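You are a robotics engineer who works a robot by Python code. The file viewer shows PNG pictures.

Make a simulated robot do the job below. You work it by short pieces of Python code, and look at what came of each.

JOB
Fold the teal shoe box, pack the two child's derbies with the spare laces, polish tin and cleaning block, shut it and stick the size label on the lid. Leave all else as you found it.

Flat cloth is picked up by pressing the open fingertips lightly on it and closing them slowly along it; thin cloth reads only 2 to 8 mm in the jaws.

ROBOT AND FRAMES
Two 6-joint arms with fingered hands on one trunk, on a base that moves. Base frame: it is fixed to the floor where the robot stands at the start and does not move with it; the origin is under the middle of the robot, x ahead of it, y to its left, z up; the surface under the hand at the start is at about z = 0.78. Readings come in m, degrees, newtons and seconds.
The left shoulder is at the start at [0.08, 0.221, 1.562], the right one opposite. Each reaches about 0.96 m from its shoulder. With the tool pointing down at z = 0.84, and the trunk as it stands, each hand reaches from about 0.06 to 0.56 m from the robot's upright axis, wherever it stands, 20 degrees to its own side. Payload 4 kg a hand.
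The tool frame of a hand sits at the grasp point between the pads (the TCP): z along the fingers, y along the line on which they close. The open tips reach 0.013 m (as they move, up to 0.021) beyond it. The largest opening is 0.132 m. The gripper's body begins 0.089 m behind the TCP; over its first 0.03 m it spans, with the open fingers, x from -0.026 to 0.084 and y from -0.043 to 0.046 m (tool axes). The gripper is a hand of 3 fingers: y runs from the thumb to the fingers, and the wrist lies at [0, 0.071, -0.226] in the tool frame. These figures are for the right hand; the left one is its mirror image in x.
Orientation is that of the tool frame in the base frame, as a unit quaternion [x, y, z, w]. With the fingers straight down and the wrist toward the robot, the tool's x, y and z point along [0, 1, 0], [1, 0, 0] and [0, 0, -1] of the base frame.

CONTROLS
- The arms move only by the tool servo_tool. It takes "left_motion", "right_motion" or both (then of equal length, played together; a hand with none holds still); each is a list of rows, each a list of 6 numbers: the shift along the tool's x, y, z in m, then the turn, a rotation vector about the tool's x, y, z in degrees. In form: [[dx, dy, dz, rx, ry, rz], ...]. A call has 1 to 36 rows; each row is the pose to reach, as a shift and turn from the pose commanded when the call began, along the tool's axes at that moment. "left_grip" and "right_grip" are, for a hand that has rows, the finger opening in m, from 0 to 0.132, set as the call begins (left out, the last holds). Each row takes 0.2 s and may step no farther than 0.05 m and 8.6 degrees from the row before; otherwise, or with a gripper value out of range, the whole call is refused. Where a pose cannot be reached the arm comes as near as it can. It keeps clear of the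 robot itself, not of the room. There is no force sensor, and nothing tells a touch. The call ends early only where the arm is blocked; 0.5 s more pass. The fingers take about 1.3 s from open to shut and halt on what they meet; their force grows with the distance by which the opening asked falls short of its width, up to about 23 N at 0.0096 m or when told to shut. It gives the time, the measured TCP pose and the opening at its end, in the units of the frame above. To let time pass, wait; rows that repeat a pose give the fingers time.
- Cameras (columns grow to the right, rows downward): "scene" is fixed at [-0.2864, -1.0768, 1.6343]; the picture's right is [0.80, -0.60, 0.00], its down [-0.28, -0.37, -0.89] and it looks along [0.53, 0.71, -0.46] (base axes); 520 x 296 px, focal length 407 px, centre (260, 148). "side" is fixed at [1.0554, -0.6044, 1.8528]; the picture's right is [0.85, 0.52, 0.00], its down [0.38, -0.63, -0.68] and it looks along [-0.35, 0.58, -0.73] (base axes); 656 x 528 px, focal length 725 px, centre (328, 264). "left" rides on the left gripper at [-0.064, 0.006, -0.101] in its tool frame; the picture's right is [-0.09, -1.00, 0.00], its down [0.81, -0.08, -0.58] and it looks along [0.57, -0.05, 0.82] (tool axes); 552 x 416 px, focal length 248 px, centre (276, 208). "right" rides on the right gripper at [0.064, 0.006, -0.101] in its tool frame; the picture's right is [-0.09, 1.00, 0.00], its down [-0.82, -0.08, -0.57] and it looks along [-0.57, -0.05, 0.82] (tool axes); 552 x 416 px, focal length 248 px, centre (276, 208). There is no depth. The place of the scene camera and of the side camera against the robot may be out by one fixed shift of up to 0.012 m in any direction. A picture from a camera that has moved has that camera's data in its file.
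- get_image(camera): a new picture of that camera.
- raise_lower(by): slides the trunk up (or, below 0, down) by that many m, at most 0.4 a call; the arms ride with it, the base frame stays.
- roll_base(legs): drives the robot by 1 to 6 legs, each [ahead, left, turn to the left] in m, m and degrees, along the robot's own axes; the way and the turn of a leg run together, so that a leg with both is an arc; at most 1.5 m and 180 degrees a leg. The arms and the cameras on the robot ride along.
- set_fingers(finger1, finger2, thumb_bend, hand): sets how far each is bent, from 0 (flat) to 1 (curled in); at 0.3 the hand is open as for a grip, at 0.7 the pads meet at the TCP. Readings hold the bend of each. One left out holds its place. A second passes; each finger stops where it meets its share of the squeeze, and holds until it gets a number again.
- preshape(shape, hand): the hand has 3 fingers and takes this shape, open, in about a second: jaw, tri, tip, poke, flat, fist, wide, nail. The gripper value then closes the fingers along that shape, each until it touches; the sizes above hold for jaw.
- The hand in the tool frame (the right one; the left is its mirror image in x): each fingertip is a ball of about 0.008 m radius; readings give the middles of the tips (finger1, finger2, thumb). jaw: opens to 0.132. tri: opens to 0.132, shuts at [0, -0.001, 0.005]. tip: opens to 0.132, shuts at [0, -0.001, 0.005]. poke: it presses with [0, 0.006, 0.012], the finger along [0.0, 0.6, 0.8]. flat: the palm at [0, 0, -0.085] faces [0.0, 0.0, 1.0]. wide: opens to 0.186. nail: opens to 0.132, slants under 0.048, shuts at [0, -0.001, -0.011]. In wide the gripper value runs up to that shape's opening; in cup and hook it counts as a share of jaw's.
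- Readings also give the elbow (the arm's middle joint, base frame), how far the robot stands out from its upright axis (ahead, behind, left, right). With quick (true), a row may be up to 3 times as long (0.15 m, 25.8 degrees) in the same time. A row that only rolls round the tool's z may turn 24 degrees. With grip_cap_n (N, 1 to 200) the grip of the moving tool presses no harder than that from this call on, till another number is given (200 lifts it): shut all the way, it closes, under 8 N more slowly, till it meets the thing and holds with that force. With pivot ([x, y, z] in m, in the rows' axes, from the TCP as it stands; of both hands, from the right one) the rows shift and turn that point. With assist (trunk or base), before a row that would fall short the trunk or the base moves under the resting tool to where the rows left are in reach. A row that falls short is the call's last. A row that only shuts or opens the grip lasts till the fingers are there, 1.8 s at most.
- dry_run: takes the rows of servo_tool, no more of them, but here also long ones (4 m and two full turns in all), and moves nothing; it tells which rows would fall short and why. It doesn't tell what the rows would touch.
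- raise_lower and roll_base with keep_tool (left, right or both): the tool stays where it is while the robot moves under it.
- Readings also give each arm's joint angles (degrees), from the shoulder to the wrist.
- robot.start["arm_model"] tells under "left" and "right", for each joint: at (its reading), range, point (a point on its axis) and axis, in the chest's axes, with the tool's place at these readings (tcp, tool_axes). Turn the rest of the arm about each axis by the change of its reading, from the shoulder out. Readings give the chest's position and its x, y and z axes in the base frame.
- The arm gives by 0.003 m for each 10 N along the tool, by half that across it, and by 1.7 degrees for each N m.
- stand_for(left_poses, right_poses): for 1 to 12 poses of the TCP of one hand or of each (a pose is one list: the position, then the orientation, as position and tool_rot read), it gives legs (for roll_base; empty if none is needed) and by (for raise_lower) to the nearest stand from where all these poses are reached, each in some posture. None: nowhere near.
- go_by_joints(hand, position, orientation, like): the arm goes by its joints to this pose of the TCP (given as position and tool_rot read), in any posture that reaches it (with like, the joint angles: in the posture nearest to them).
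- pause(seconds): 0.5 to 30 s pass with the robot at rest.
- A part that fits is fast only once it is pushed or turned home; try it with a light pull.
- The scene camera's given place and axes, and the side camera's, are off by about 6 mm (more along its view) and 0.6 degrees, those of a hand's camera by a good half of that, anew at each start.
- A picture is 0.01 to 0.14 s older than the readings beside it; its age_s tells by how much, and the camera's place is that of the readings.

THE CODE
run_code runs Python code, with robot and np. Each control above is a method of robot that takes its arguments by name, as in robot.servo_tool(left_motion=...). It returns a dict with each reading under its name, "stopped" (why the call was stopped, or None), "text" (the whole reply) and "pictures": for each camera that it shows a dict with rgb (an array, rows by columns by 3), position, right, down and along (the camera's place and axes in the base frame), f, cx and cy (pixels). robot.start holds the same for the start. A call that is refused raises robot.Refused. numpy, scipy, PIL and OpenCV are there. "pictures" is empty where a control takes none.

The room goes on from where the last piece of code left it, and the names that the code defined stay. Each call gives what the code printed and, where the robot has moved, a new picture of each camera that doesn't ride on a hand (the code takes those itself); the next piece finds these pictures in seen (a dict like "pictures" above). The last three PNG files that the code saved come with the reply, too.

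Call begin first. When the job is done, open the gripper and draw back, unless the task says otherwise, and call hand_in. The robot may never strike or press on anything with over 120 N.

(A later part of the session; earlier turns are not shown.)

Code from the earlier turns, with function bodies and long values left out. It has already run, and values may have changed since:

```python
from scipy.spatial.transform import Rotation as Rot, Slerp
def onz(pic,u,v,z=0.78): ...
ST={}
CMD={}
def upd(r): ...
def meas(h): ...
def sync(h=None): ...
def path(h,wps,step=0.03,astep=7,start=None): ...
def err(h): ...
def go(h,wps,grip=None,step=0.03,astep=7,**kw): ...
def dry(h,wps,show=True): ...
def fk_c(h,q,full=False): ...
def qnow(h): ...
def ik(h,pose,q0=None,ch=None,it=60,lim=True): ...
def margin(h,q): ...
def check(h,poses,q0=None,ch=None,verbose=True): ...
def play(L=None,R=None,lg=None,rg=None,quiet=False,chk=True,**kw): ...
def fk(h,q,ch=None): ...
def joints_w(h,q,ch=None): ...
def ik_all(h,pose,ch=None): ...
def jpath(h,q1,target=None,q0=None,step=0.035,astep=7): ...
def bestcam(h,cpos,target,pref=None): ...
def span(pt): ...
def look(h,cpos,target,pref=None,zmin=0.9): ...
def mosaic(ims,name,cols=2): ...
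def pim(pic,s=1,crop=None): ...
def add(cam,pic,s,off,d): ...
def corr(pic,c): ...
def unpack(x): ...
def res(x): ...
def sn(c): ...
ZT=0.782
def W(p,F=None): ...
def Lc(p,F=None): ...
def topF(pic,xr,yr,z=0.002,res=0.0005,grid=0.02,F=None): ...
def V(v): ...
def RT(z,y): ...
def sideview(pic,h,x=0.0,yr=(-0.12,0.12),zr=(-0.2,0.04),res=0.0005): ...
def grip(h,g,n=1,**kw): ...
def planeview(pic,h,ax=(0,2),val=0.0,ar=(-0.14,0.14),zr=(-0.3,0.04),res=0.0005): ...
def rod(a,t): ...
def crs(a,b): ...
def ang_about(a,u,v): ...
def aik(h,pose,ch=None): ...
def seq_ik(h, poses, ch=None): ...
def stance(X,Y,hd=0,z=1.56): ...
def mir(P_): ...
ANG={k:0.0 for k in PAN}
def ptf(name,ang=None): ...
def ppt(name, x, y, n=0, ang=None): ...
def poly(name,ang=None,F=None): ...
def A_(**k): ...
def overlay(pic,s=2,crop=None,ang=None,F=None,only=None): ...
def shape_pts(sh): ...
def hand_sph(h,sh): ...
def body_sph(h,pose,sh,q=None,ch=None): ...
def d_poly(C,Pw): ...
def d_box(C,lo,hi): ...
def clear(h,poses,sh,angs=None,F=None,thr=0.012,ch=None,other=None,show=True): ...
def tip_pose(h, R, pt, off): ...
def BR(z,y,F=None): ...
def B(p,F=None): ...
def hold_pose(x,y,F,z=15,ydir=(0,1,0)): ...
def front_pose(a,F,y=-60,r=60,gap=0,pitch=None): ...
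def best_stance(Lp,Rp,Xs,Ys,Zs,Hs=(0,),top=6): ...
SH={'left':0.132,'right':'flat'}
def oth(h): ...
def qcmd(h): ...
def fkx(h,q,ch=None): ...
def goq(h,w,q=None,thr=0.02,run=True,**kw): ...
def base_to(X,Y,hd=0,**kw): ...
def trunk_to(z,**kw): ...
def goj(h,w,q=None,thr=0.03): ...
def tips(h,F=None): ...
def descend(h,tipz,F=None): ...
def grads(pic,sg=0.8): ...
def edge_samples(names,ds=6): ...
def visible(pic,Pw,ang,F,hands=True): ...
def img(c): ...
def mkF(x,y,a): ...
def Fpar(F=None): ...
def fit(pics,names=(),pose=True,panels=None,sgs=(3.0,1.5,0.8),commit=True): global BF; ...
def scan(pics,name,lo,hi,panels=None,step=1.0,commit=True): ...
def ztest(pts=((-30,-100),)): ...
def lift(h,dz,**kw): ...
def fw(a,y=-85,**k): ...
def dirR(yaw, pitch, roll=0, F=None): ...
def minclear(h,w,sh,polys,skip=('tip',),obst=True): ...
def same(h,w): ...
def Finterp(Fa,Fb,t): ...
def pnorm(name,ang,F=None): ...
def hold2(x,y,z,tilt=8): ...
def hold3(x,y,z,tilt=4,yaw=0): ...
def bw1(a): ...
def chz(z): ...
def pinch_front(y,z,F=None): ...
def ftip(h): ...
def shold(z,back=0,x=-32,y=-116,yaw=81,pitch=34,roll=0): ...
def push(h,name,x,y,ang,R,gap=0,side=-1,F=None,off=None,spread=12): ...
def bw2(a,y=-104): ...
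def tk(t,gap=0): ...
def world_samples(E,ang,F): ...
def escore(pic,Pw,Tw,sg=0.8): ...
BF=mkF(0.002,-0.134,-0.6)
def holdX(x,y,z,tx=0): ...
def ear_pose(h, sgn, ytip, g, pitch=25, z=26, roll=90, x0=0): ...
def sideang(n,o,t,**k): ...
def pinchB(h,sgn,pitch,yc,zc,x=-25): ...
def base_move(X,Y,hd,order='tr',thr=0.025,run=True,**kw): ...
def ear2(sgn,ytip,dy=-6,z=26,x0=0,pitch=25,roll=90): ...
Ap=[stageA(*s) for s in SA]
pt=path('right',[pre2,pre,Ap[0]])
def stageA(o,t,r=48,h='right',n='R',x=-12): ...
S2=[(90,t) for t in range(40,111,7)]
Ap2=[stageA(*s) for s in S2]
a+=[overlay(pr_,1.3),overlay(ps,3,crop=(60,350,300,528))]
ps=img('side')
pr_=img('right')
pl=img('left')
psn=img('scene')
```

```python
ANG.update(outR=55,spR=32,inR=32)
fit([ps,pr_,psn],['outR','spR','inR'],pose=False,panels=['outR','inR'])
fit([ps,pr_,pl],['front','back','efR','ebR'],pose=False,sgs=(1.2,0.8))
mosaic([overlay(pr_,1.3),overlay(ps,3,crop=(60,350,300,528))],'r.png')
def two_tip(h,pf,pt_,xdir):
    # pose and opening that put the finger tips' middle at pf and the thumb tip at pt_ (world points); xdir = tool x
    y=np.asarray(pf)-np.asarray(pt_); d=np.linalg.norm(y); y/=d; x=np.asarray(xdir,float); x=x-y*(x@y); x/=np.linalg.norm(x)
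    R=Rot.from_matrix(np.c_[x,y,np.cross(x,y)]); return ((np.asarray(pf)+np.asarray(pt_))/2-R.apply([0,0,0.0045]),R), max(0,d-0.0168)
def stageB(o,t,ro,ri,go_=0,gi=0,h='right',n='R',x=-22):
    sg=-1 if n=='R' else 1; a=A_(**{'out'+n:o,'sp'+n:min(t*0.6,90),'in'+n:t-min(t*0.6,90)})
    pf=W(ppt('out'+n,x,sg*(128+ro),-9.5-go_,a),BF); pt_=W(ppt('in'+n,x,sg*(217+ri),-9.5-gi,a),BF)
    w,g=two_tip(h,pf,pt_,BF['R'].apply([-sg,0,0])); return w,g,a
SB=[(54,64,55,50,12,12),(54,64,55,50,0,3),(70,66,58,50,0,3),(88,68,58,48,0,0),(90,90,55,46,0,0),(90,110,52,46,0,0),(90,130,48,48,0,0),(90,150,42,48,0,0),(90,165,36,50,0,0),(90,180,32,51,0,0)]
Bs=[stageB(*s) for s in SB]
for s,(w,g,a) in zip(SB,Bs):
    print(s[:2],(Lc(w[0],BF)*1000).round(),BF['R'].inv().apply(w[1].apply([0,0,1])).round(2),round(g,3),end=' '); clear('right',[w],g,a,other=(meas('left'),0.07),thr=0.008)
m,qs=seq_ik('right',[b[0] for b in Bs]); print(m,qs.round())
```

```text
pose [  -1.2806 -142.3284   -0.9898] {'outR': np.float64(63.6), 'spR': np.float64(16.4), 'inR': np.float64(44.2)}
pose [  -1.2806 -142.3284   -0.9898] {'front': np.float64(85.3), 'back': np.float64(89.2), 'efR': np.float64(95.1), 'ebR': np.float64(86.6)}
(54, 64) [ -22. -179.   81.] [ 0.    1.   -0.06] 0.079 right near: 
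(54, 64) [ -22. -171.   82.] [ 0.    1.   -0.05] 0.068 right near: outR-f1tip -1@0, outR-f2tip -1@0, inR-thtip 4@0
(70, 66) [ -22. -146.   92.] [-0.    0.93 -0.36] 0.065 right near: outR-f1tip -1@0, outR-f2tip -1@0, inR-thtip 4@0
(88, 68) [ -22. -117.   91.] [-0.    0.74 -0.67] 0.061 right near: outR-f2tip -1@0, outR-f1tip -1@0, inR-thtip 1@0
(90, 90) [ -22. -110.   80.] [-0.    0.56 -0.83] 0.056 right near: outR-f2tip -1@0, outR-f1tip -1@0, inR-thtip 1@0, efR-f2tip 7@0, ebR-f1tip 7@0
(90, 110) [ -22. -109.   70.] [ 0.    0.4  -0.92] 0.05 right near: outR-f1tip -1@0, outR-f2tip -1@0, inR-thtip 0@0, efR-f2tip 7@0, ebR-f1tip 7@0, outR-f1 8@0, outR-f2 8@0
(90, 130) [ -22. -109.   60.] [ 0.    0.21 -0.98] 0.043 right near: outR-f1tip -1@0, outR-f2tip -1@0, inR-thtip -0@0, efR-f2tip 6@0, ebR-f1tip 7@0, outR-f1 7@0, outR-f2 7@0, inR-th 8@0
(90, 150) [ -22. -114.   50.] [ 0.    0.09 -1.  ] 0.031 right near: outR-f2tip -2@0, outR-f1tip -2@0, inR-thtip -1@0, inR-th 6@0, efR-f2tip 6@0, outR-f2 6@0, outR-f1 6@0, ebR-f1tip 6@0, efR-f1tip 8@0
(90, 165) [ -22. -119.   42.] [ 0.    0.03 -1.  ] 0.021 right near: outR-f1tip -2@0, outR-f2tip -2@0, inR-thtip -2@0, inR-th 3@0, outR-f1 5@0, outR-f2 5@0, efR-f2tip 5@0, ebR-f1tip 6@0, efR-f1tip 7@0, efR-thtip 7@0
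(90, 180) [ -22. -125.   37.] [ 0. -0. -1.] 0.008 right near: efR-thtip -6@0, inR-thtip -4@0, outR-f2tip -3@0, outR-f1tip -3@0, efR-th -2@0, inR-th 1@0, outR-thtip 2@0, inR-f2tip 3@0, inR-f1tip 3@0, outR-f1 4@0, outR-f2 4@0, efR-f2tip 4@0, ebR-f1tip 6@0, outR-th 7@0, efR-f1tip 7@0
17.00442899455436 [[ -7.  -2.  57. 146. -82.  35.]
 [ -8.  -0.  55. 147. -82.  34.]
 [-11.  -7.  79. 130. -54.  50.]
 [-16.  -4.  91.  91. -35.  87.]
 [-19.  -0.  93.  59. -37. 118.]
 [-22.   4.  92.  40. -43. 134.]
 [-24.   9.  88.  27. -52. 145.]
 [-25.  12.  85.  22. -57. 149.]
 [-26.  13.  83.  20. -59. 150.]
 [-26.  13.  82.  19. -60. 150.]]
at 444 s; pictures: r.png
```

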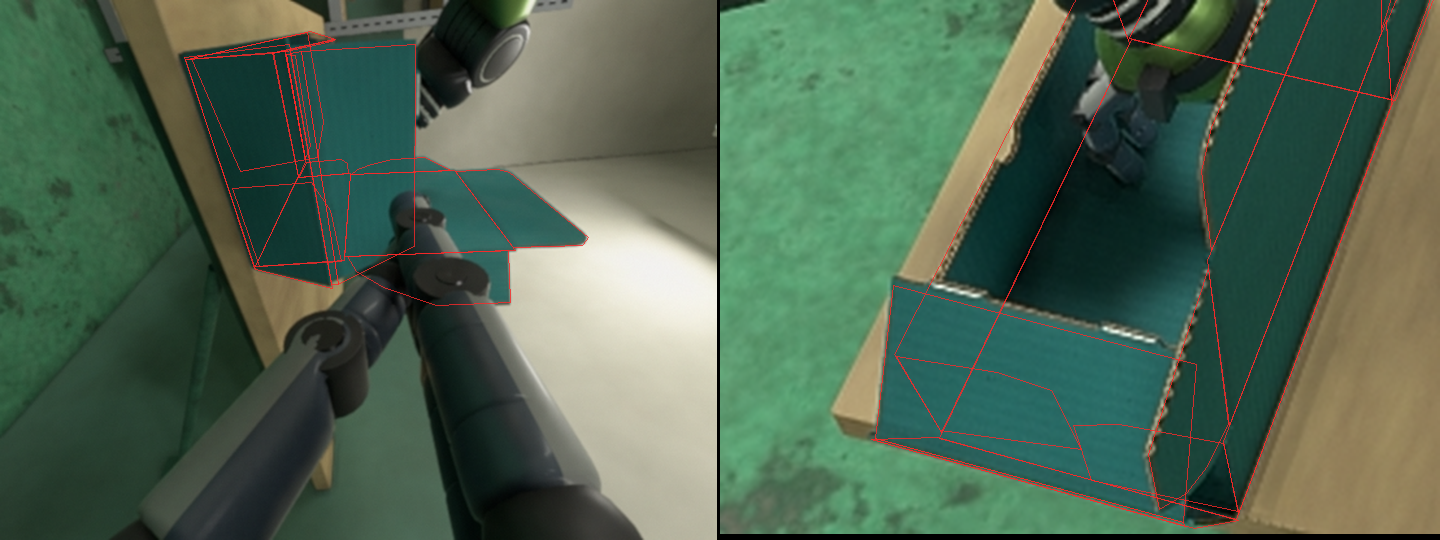

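```python
ANG.update(efR=86)
SB=[(64,60,55,48,12,14),(64,60,55,48,0,5),(76,62,58,48,0,4),(88,66,58,48,0,1),(90,80,56,46,0,0),(90,95,54,46,0,0),(90,110,52,46,0,0),(90,122,50,47,0,0),(90,135,47,48,0,0),(90,150,42,48,0,0),(90,165,36,50,0,0),(90,180,32,51,0,0)]
Bs=[stageB(*s) for s in SB]
go('right',[(CMD['right'][0]+V([0,-0.02,0.04]),None)],quiet=True)
upd(robot.preshape(shape='jaw',hand='right')); grip('right',Bs[0][1]); SH['right']=Bs[0][1]
w=(Bs[0][0][0]+V([0,-0.06,0.03]),Bs[0][0][1]); print(aik('right',w))
pt=goq('right',w,same('right',w),run=False); r=dry('right',pt[::2]+[Bs[0][0]])
```

```text
[array([   1.3587,  -13.2069,   80.8121,  -45.6554,   73.0387, -129.8929]), array([  1.3587, -13.2069,  80.8121, 134.3521, -73.0256,  50.0996])]
right near: 
[ 13. -22. 111.  47. -70. -74.] [  1. -13.  81. 134. -73.  50.] 30
right hand would fall short: row 15, 16 (row 15: joint 6 at its end (1 is at the shoulder); short by 0.003 m and 106.0 degrees; another posture of the arm reaches the last pose; with assist the robot looks for a place from which the rows are in reach)
right fingertips at the last pose, as now bent (base frame): [[0.612, -0.359, 0.824], [0.59, -0.367, 0.824], [0.597, -0.35, 0.917]]
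at 447 s; pictures: scene, side
```

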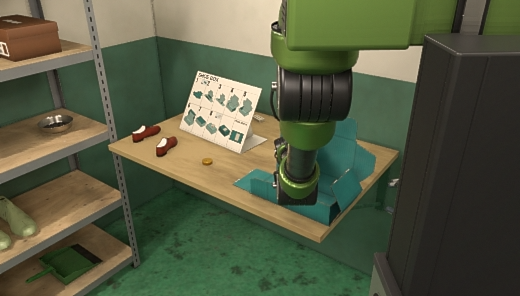

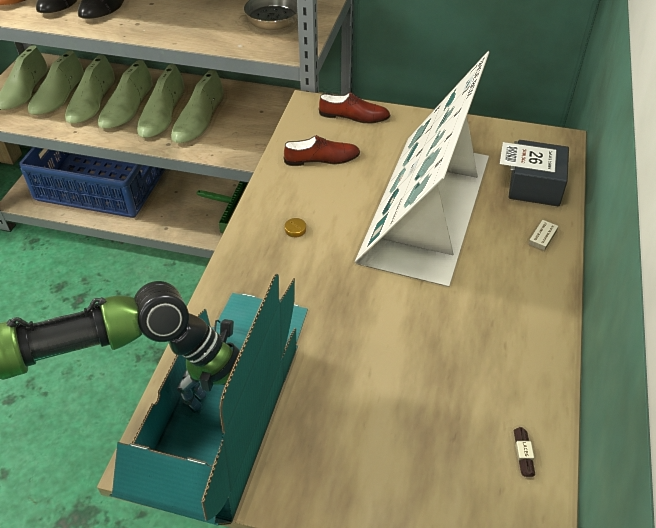

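```python
play(R=pt[:15],chk=False); play(R=pt[15:],chk=False); sync('right')
go('right',[Bs[0][0]],step=0.012); print(tips('right').round())
mosaic([overlay(img('right'),1.3),overlay(img('side'),3,crop=(60,350,300,528))],'r.png')
```

```text
right at [ 0.6714 -0.427   0.9154] err mm [-0.8  0.3  0.1] deg [-0.1  0.2  0.2] w 0.0774 J [  7.6 -17.9  95.5  92.8 -72.3  -8.6]
right at [ 0.6179 -0.418   0.9022] err mm [-0.  -0.4  1.7] deg [-0.1  0.2  0.1] w 0.0774 J [  1.8 -13.6  81.6 134.  -73.2  50.8]
right at [ 0.6009 -0.3606  0.8698] err mm [ 0.6 -0.4 -0.7] deg [ 0.2 -0.2  0.2] w 0.0774 J [ -7.9  -5.   67.3 141.5 -71.9  39.6]
[[ -10. -170.   42.]
 [ -33. -171.   40.]
 [ -22. -157.  135.]]
at 456 s; pictures: scene, side, r.png
```

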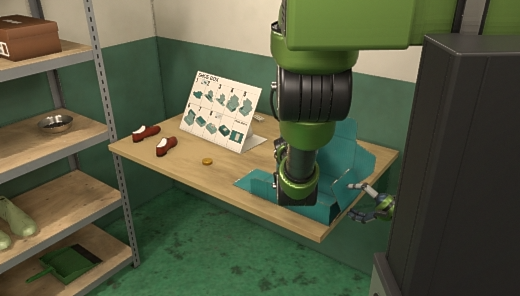

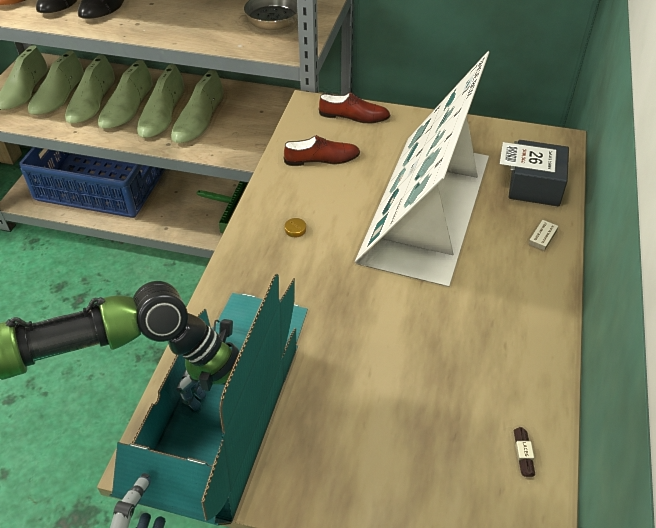

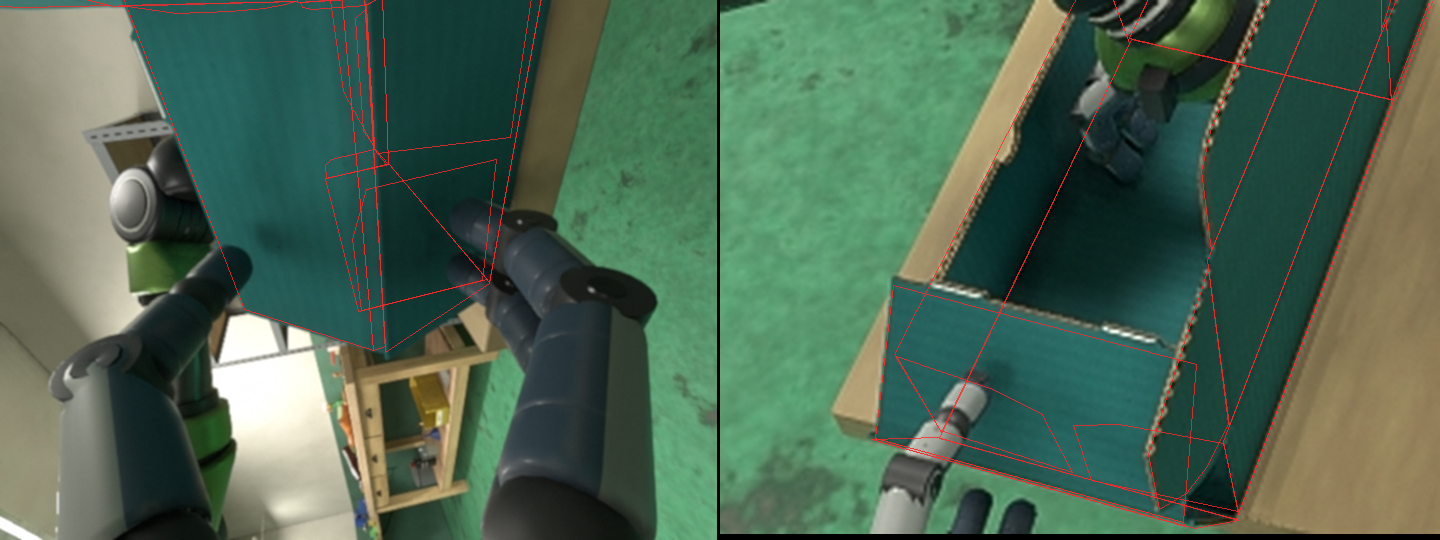

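```python
def runB(h,Bs,ks,snap=()):
    ims=[]
    for k in ks:
        w,g,a=Bs[k]; go(h,[w],grip=g,step=0.006,astep=4,quiet=True); SH[h]=g; ANG.update({n:a[n] for n in a if n[:2] in('ou','sp','in')})
        print(k,round(g,3),ST[h+'_width'],tips(h).round()[:,1:].tolist(),(err(h)[0]*1000).round(1),(err(oth(h))[0]*1000).round(1))
        if k in snap: ims+=[overlay(img(h),1.3),pim(img(oth(h)),1.3)]
    return ims
ims=runB('right',Bs,range(1,9),snap=(5,8)); mosaic(ims,'r.png')
```

```text
1 0.067 0.0664 [[-160.0, 46.0], [-159.0, 47.0], [-148.0, 128.0]] [-0.2  0.5 -0.5] [ 1.4 -0.5  3.6]
2 0.064 0.0639 [[-151.0, 51.0], [-151.0, 53.0], [-119.0, 127.0]] [-0.6  0.3 -2.5] [ 1.3 -0.5  3.7]
3 0.062 0.0623 [[-139.0, 58.0], [-140.0, 58.0], [-89.0, 119.0]] [ 0.2 -0.8 -0.5] [ 1.3 -0.5  4.1]
4 0.058 0.0519 [[-137.0, 58.0], [-136.0, 59.0], [-85.0, 104.0]] [ 1.  -1.9  0.2] [ 1.2 -0.6  3.9]
5 0.055 0.0558 [[-139.0, 54.0], [-138.0, 54.0], [-76.0, 94.0]] [ 1.2 -0.8 -0.7] [ 1.3 -0.5  3.8]
6 0.05 0.0488 [[-138.0, 54.0], [-138.0, 55.0], [-79.0, 79.0]] [ 0.7 -1.3 -0.3] [ 1.3 -0.5  3.8]
7 0.046 0.045 [[-137.0, 53.0], [-137.0, 52.0], [-80.0, 70.0]] [ 0.8 -0.8  1.2] [ 1.2 -0.5  4. ]
8 0.04 0.0404 [[-137.0, 50.0], [-136.0, 50.0], [-84.0, 60.0]] [ 2.3 -0.2  1.3] [ 0.8 -0.6  3.7]
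at 466 s; pictures: scene, side, r.png
```

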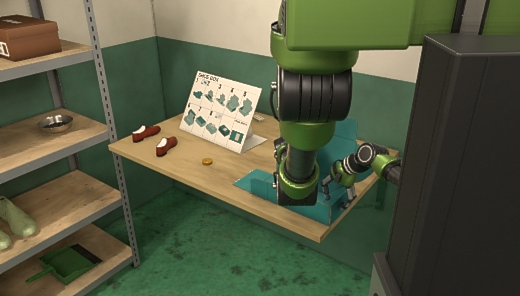

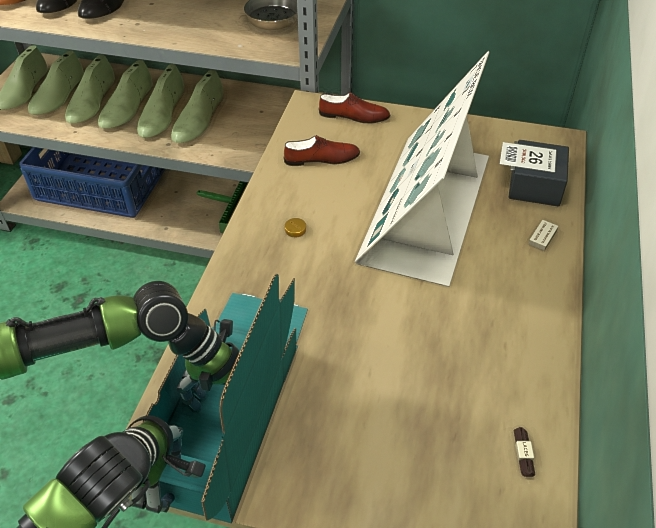

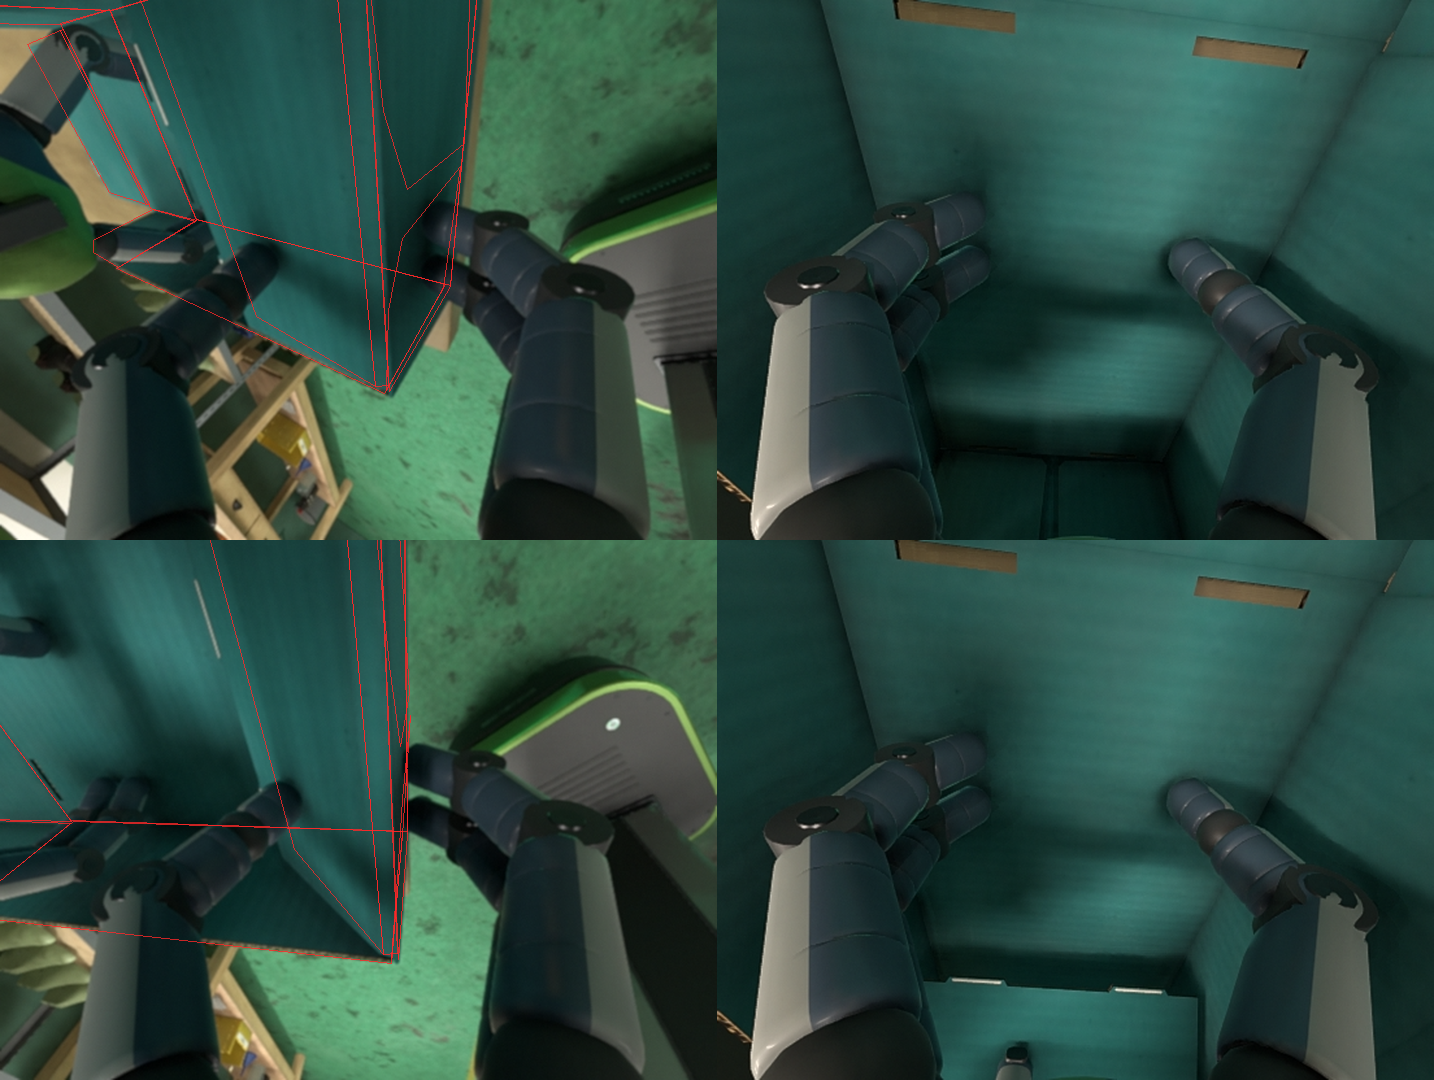

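```python
ims=runB('right',Bs,range(9,12),snap=(10,11)); upd(robot.pause(seconds=0.5)); print(ST['right_width']); mosaic(ims,'r.png')
```

```text
9 0.031 0.0331 [[-135.0, 44.0], [-135.0, 42.0], [-88.0, 49.0]] [-0.1  1.7  0.3] [ 1.  -0.5  4.2]
10 0.021 0.0244 [[-135.0, 39.0], [-136.0, 40.0], [-101.0, 43.0]] [1.6 0.8 1.8] [ 0.9 -0.6  3.3]
11 0.008 0.0243 [[-137.0, 42.0], [-136.0, 42.0], [-102.0, 44.0]] [-0.9  4.6  8.3] [ 0.9 -0.6  3.8]
0.0243
at 470 s; pictures: scene, side, r.png
```

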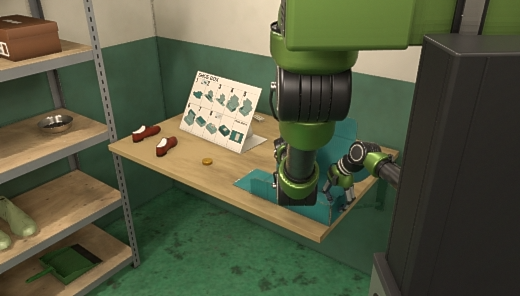

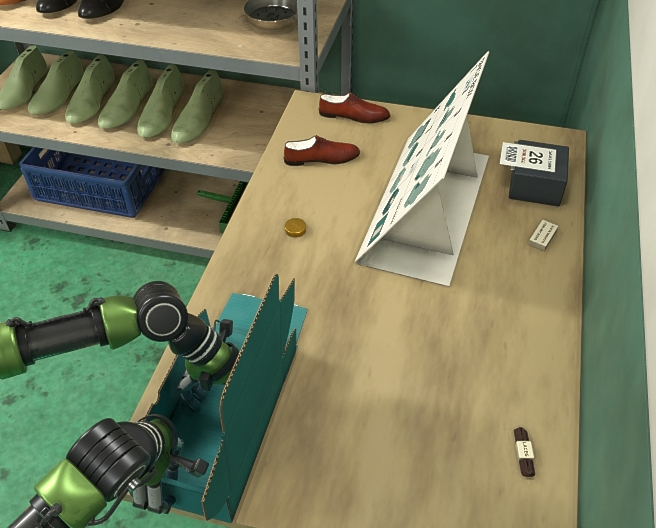

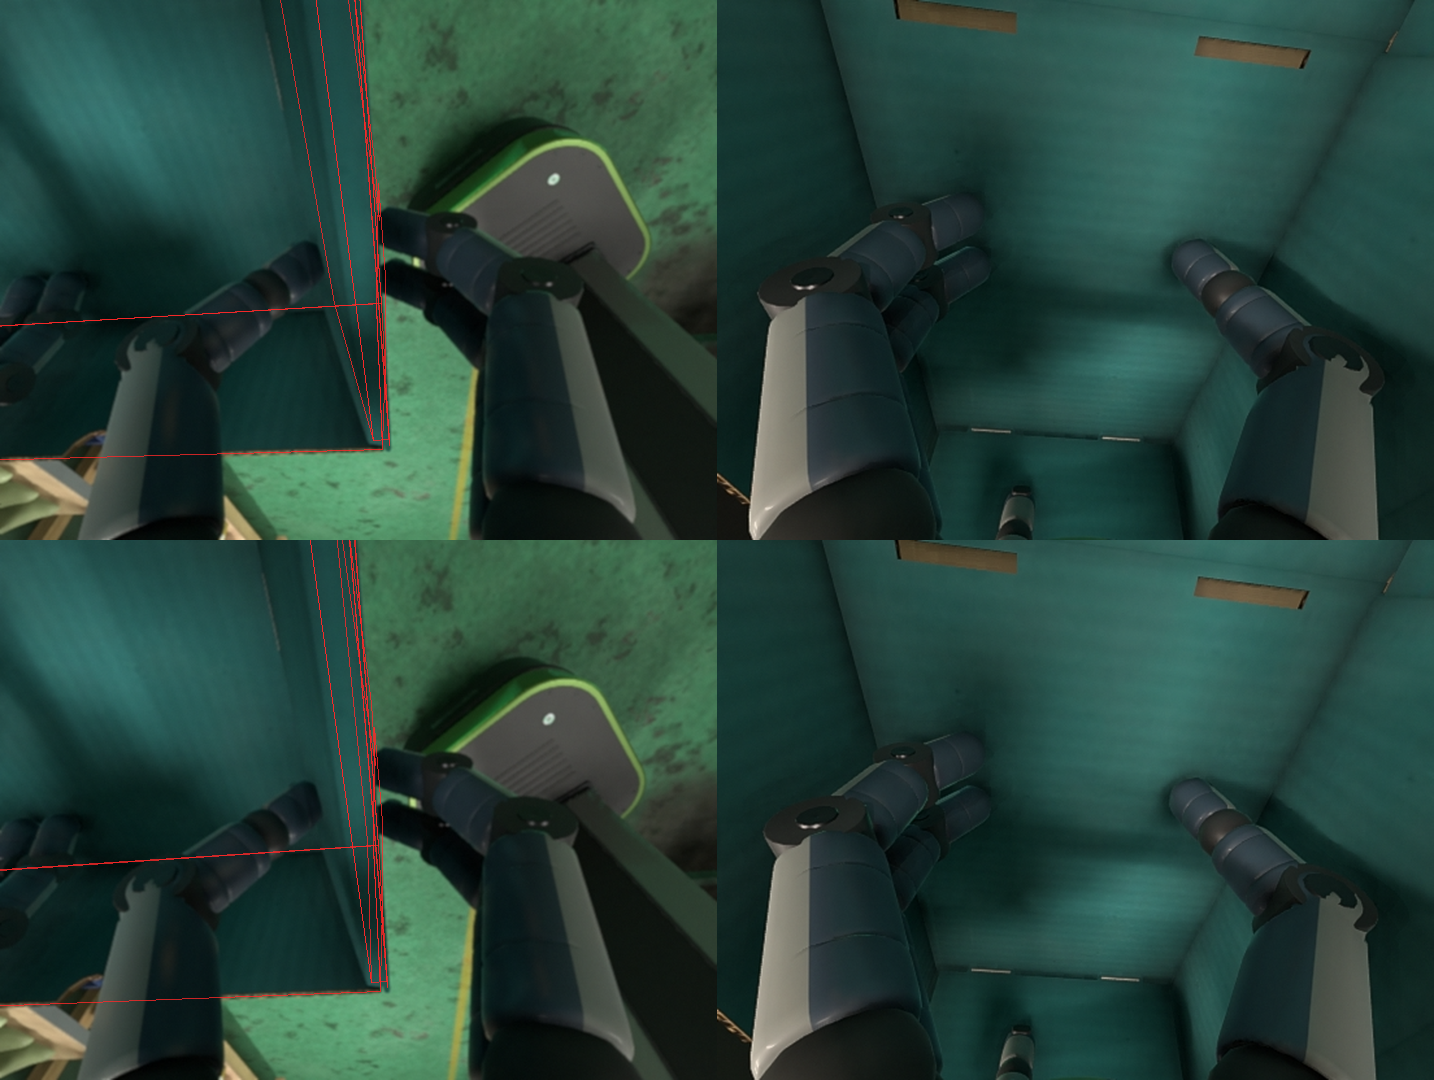

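```python
for i in range(4):
    go('right',[(CMD['right'][0]+[0,0,0.003],None)],quiet=True); print(ST['right_width'],tips('right').round()[:,1:].tolist(),(err('right')[0]*1000).round(1),ST['right_bend'])
    if ST['right_width']<0.012: break
mosaic([pim(img('right'),1.3),pim(img('left'),4,crop=(130,300,310,416))],'r.png')
```

```text
0.024 [[-136.0, 42.0], [-136.0, 42.0], [-104.0, 44.0]] [0.1 4.5 4.7] [0.66, 0.66, 0.63]
0.024 [[-136.0, 42.0], [-136.0, 41.0], [-103.0, 44.0]] [0.1 4.2 2.1] [0.66, 0.66, 0.63]
0.023 [[-138.0, 43.0], [-138.0, 42.0], [-105.0, 45.0]] [-0.   2.5  0.1] [0.67, 0.66, 0.63]
0.0227 [[-139.0, 44.0], [-139.0, 43.0], [-106.0, 44.0]] [-0.3  1.  -2.5] [0.67, 0.66, 0.63]
at 473 s; pictures: scene, side, r.png
```

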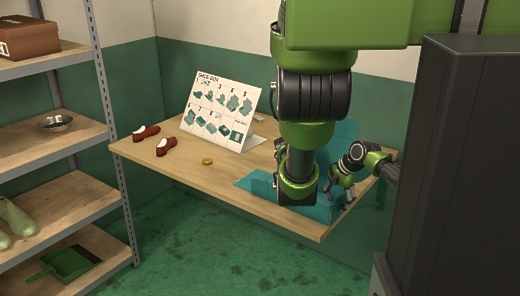

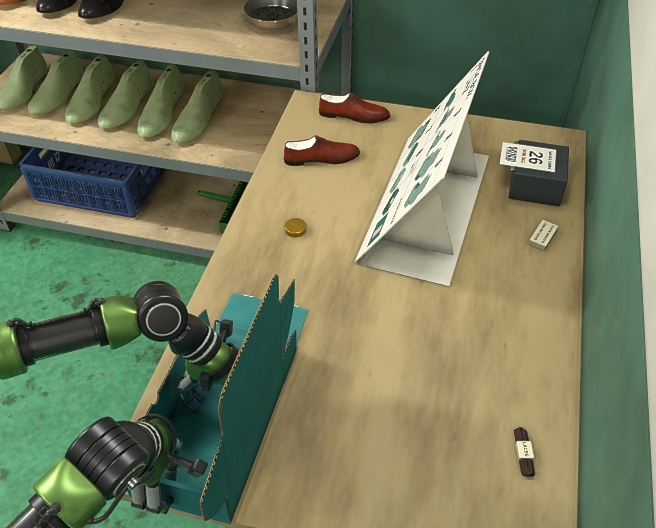

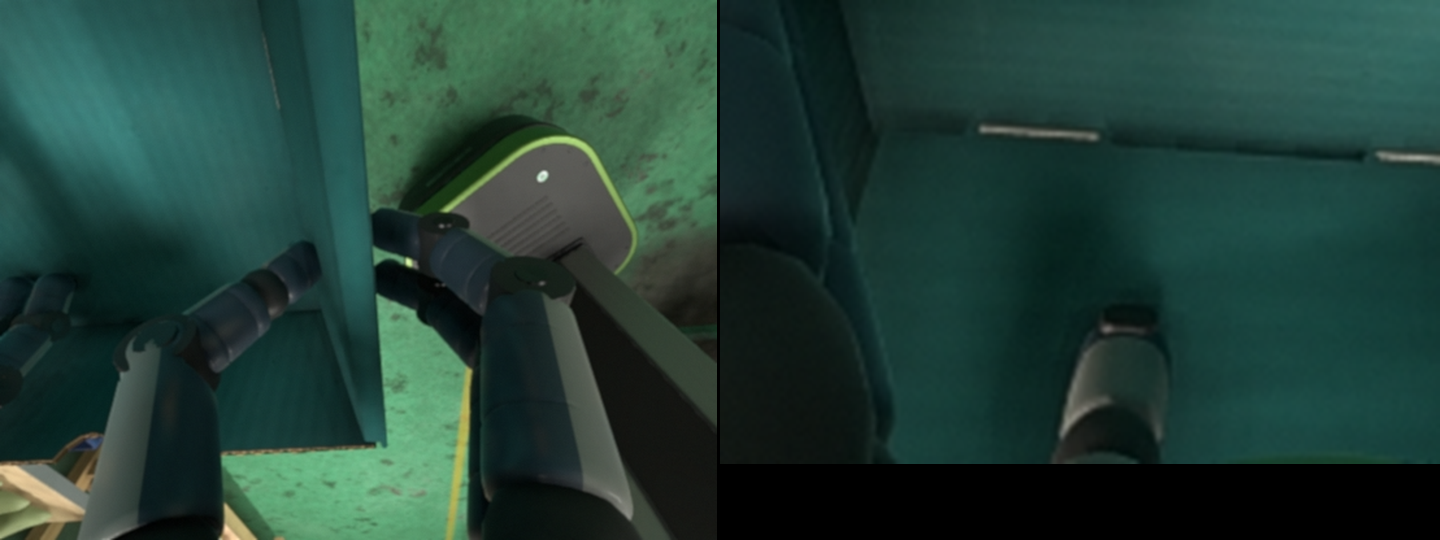

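```python
pl=img('left'); print(Lc(onz(pl,130+(1040-720)/4,300+131/4,ZT+0.002),BF)*1000)
def vp(y,z,x=-22,sg=-1): return (B([x,y,z]),dirR(-90*sg,90,180))
go('right',[vp(-116,48)],grip=0.036,step=0.004); print(tips('right').round()[:,1:].tolist())
go('right',[vp(-114,21)],step=0.005); print(ST['right_width'],tips('right').round()[:,1:].tolist())
go('right',[vp(-118,21)],grip=0.024,step=0.002); print(ST['right_width'],tips('right').round()[:,1:].tolist())
go('right',[vp(-122,22)],grip=0.0,step=0.002); upd(robot.pause(seconds=1)); print(ST['right_width'],tips('right').round()[:,1:].tolist(),err('right'),err('left'))
mosaic([pim(img('right'),1.3),pim(img('left'),4,crop=(130,300,310,416))],'r.png')
```

```text
[ -46.7693 -104.4652    2.    ]
right at [ 0.5868 -0.3089  0.8286] err mm [ 0.9  1.2 -1.4] deg [ 0.2 -0.1 -0.1] w 0.0405 J [-26.3  13.8  83.3  17.8 -60.7 151.6]
[[-142.0, 41.0], [-143.0, 41.0], [-85.0, 43.0]]
right at [ 0.5863 -0.3081  0.8022] err mm [ 0.9  0.1 -0.8] deg [ 0.2 -0.1 -0.1] w 0.0355 J [-26.3  14.1  78.3  18.7 -56.3 149.9]
0.0355 [[-142.0, 15.0], [-142.0, 16.0], [-86.0, 16.0]]
right at [ 0.5862 -0.3135  0.7995] err mm [-0.3 -1.5 -3.5] deg [ 0.  -0.1 -0.1] w 0.0282 J [-26.1  13.5  78.8  18.8 -56.4 149.7]
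0.0282 [[-138.0, 14.0], [-138.0, 14.0], [-100.0, 15.0]]
right at [ 0.5891 -0.3166  0.8001] err mm [ 1.5 -0.7 -3.9] deg [ 0.  -0.1 -0.1] w 0.0197 J [-26.   12.9  79.8  18.8 -56.8 149.7]
0.0151 [[-136.0, 16.0], [-135.0, 17.0], [-114.0, 19.0]] (array([ 0.0005, -0.0022, -0.0028]), array([-0.0975, -0.1295, -0.0664])) (array([0.0003, 0.0021, 0.0057]), array([ 0.2288,  0.1147, -0.1609]))
at 479 s; pictures: scene, side, r.png
```

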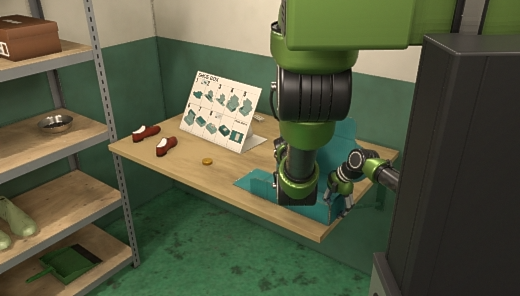

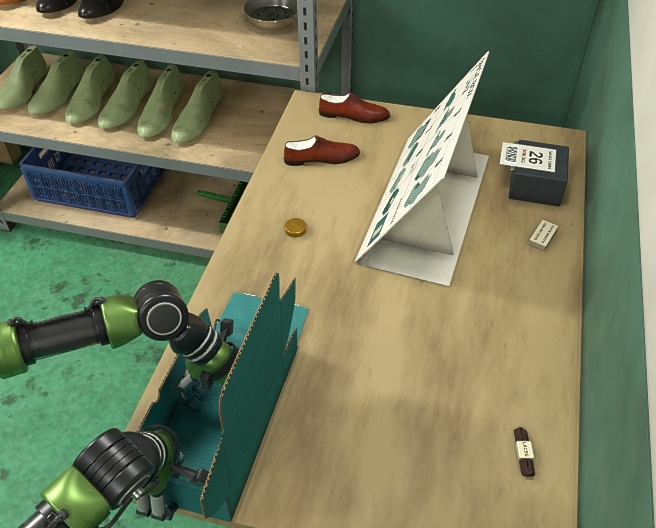

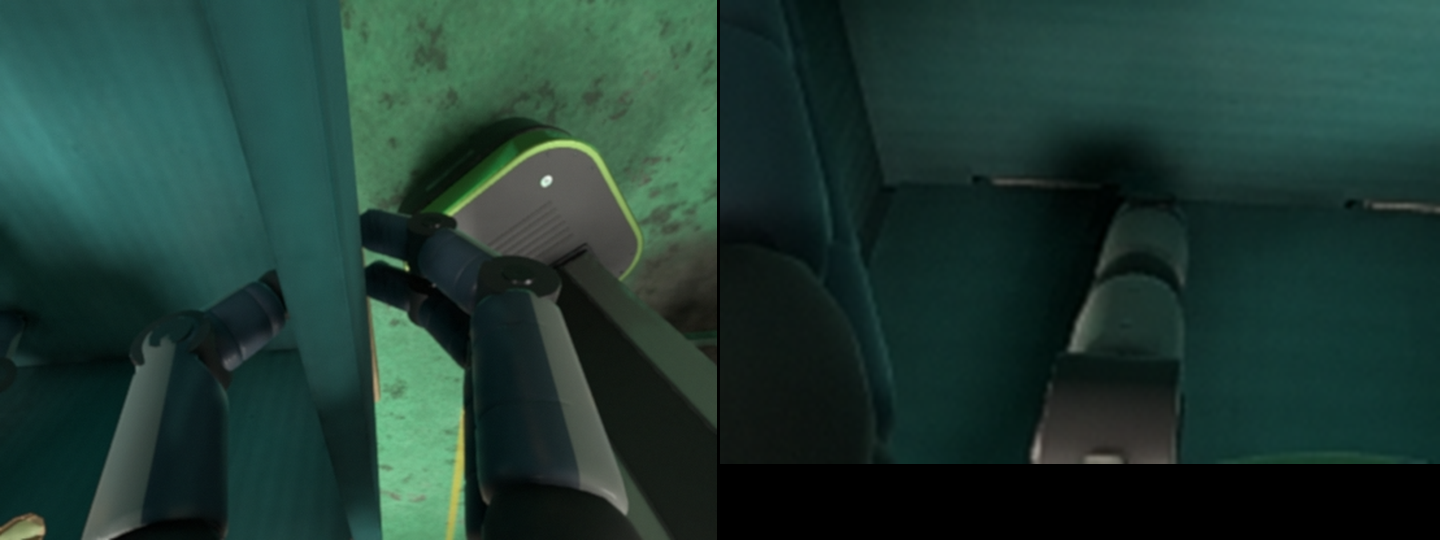

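```python
go('right',[vp(-124,22)],quiet=True); upd(robot.pause(seconds=0.5)); print(ST['right_width'],tips('right').round()[:,1:].tolist())
grip('right',0.05); SH['right']=0.05
go('right',[vp(-115,60),vp(-100,125)],step=0.012)
pl=img('left'); pr_=img('right'); ps=img('side'); ANG.update(outR=90,spR=90,inR=90,efR=90,ebR=90,front=90,back=90)
print(Lc(onz(pl,130+(1040-720)/4,300+183/4,ZT+0.002),BF)*1000)
mosaic([pim(pr_,1.3),pim(pl,4,crop=(130,300,310,416)),overlay(pr_,1.3),pim(ps,3,crop=(60,350,300,528))],'r.png')
```

```text
0.0143 [[-133.0, 15.0], [-133.0, 15.0], [-112.0, 17.0]]
right at [ 0.582  -0.2946  0.9055] err mm [ 0.5  0.1 -1.5] deg [ 0.1 -0.1 -0.1] w 0.05 J [-27.   17.3  91.2  15.9 -71.5 156. ]
[ -47.131  -120.7499    2.    ]
at 484 s; pictures: scene, side, r.png
```

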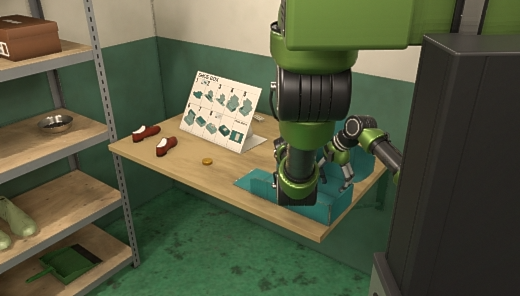

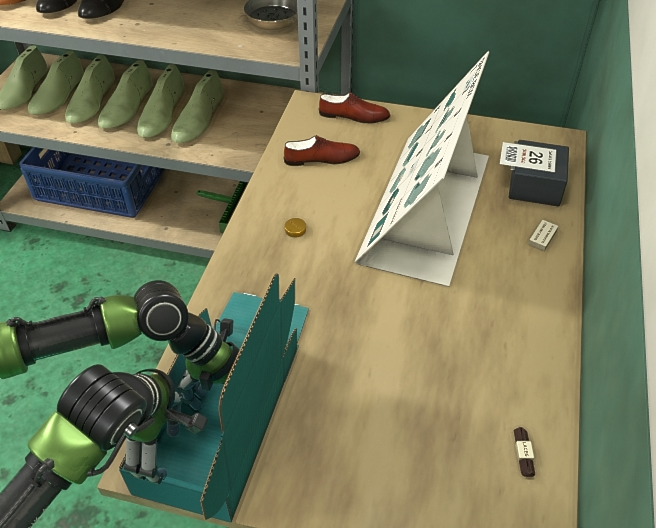

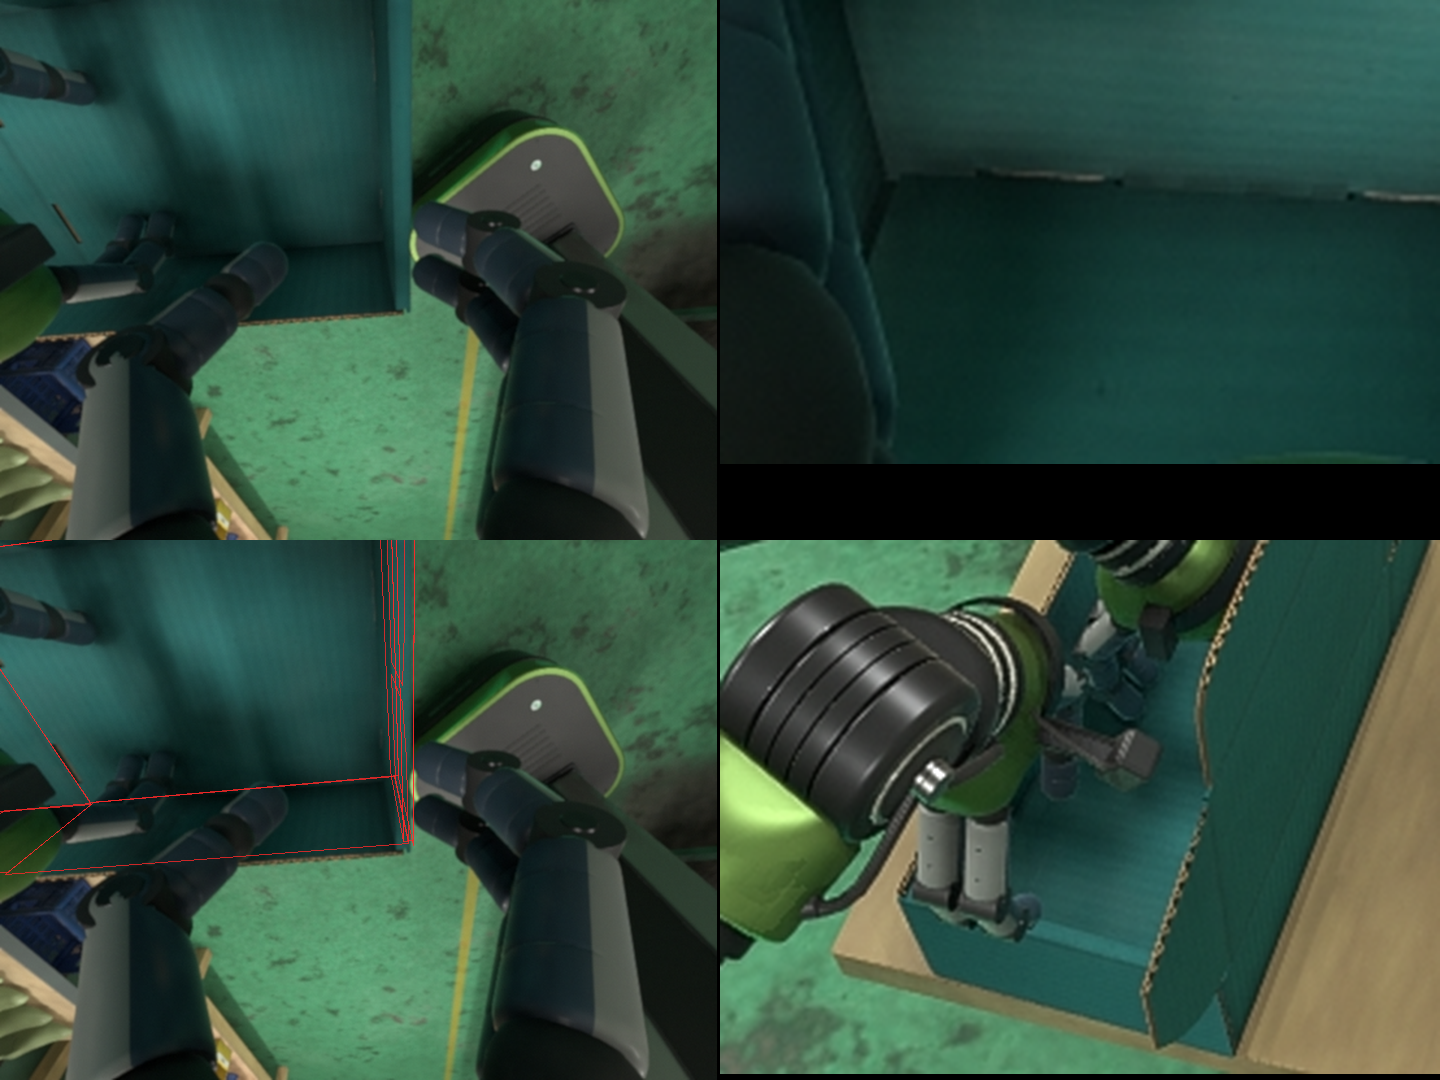

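```python
fit([ps,pr_,pl],['lid'],sgs=(1.5,0.8))
F4=mkF(-0.018,-0.12,90)
Fs=[Finterp(BF,F4,t) for t in np.linspace(0,1,7)]
res_=[]
for h in ('left','right'):
  for nm,pt_,yds in (('right',(-22,-124),((0,1,0),(0,-1,0))),('front',(-81,-30),((1,0,0),(-1,0,0)))):
    for yd in yds:
      ps_=[(B([*pt_,120],Fs[0]),BR([0,0,-1],yd,Fs[0]))]+[(B([*pt_,55],F),BR([0,0,-1],yd,F)) for F in Fs]+[(B([*pt_,120],Fs[-1]),BR([0,0,-1],yd,Fs[-1]))]
      best=max(((seq_ik(h,ps_,stance(X,Y,hd,z))[0],X,Y,hd,z) for X,Y in ((-0.43,-0.63),(-0.5,-0.43),(-0.55,-0.25),(-0.55,0.0)) for hd in (0,20,38,52) for z in (1.405,1.5,1.56)))
      here=max((seq_ik(h,ps_,chz(z))[0],z) for z in (1.405,1.45,1.5,1.56))
      print(h,nm,yd,np.round(best,2),np.round(here,2))
```

```text
pose [  -2.0203 -141.2768   -1.3735] {'lid': np.float64(-3.5)}
left right (0, 1, 0) [ 6.59 -0.43 -0.63  0.    1.56] [3.05 1.45]
left right (0, -1, 0) [-16.23  -0.43  -0.63   0.     1.4 ] [-999.      1.56]
left front (1, 0, 0) [-1.46 -0.43 -0.63 20.    1.56] [-15.24   1.45]
left front (-1, 0, 0) [10.8  -0.55 -0.25  0.    1.5 ] [-54.7   1.4]
right right (0, 1, 0) [11.56 -0.55 -0.25 52.    1.56] [-999.      1.56]
right right (0, -1, 0) [-3.91 -0.55  0.   52.    1.56] [-999.      1.56]
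right front (1, 0, 0) [ 1.27 -0.5  -0.43 52.    1.56] [-999.      1.56]
right front (-1, 0, 0) [ 9.22 -0.55  0.   52.    1.56] [-36.17   1.4 ]
at 484 s; pictures: none, as the robot has not moved
```

```python
pt=path('left',[holdX(-5,55,30),holdX(-10,55,135),holdX(-120,120,200)]); clear('left',pt[1:],0.07,other=(CMD['right'],0.05)); play(L=pt)
ps=img('side'); fit([ps,img('right')],['lid'],sgs=(1.5,0.8))
def pinchR(z,F,x=-25,yd=-1): return (B([x,-124.5,z],F),BR([0,0,-1],[0,yd,0],F))
for th in (45,55,65,75):
    Ft=mkF(-0.02,-0.13,th); Fs=[Finterp(BF,Ft,t) for t in np.linspace(0,1,7)]
    m,qs=seq_ik('right',[pinchR(55,F) for F in Fs]+[pinchR(125,Ft)]); print(th,m,None if qs is None else qs[[0,-2,-1]].round().tolist())
```

```text
left near: front-f1 7@0, front-f2 7@0
left at [ 0.4261 -0.1087  0.9834] err mm [ 0.1 -0.1  1.4] deg [ 0.2 -0.1 -0.1] w 0.0699 J [ 13.1  22.4  97.3  30.7 -91.9 136.1]
pose [  -2.5868 -142.0299   -1.321 ] {'lid': np.float64(-3.4)}
45 19.41907784325349 [[-26.0, 13.0, 86.0, 17.0, -62.0, 153.0], [-17.0, 32.0, 56.0, 40.0, -83.0, 96.0], [-17.0, 32.0, 68.0, 39.0, -92.0, 104.0]]
55 19.41907784325349 [[-26.0, 13.0, 86.0, 17.0, -62.0, 153.0], [-16.0, 41.0, 41.0, 40.0, -84.0, 84.0], [-16.0, 39.0, 57.0, 40.0, -95.0, 93.0]]
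65 -999 None
75 -999 None
at 487 s; pictures: scene, side
```

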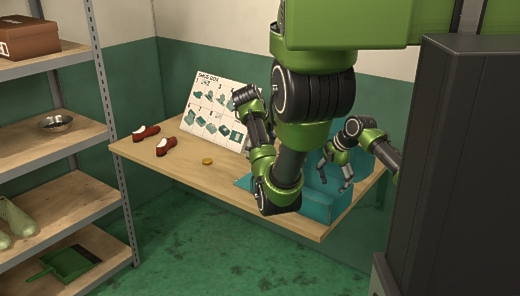

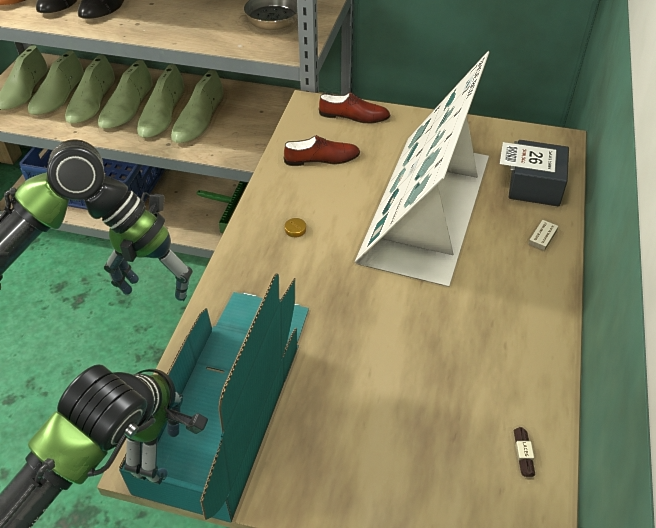

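```python
go('left',[(W([-0.33,-0.03,0.18]),None)])
Ft=mkF(-0.02,-0.13,55); Fs=[Finterp(BF,Ft,t) for t in np.linspace(0,1,20)]
for F in Fs[::4]+[Ft,F4]: clear('left',[CMD['left']],0.07,F=F,thr=0.03,show=True)
go('right',[pinchR(110,BF),pinchR(55,BF)],step=0.012); grip('right',0.0); SH['right']=0.01
play(R=[pinchR(56,F) for F in Fs]+[pinchR(55,Ft)])
BF=mkF(-0.02,-0.13,52); ps=img('side'); pr_=img('right'); fit([ps,pr_],['lid']); overlay(ps,2,crop=(30,150,430,528)).save('s.png')
```

```text
left at [ 0.2281 -0.1813  0.964 ] err mm [0.3 0.2 2. ] deg [ 0.4 -0.3 -0.4] w 0.0699 J [  36.9    6.1  116.5   40.9 -106.1  121.2]
left near: 
left near: 
left near: 
left near: 
left near: 
left near: 
left near: 
right at [ 0.5837 -0.3187  0.8358] err mm [ 0.4  0.6 -1.2] deg [0.1 0.  0.3] w 0.05 J [-26.4  12.1  86.6  17.5 -62.3 152.3]
right at [ 0.6651 -0.2477  0.8372] err mm [0.9 0.7 0.2] deg [-0.1 -0.3 -0.2] w 0.0069 J [-16.   39.8  43.4  39.9 -85.1  84.8]
pose [ -18.0457 -125.7482   53.2815] {'lid': np.float64(-4.0)}
at 499 s; pictures: scene, side, s.png
```

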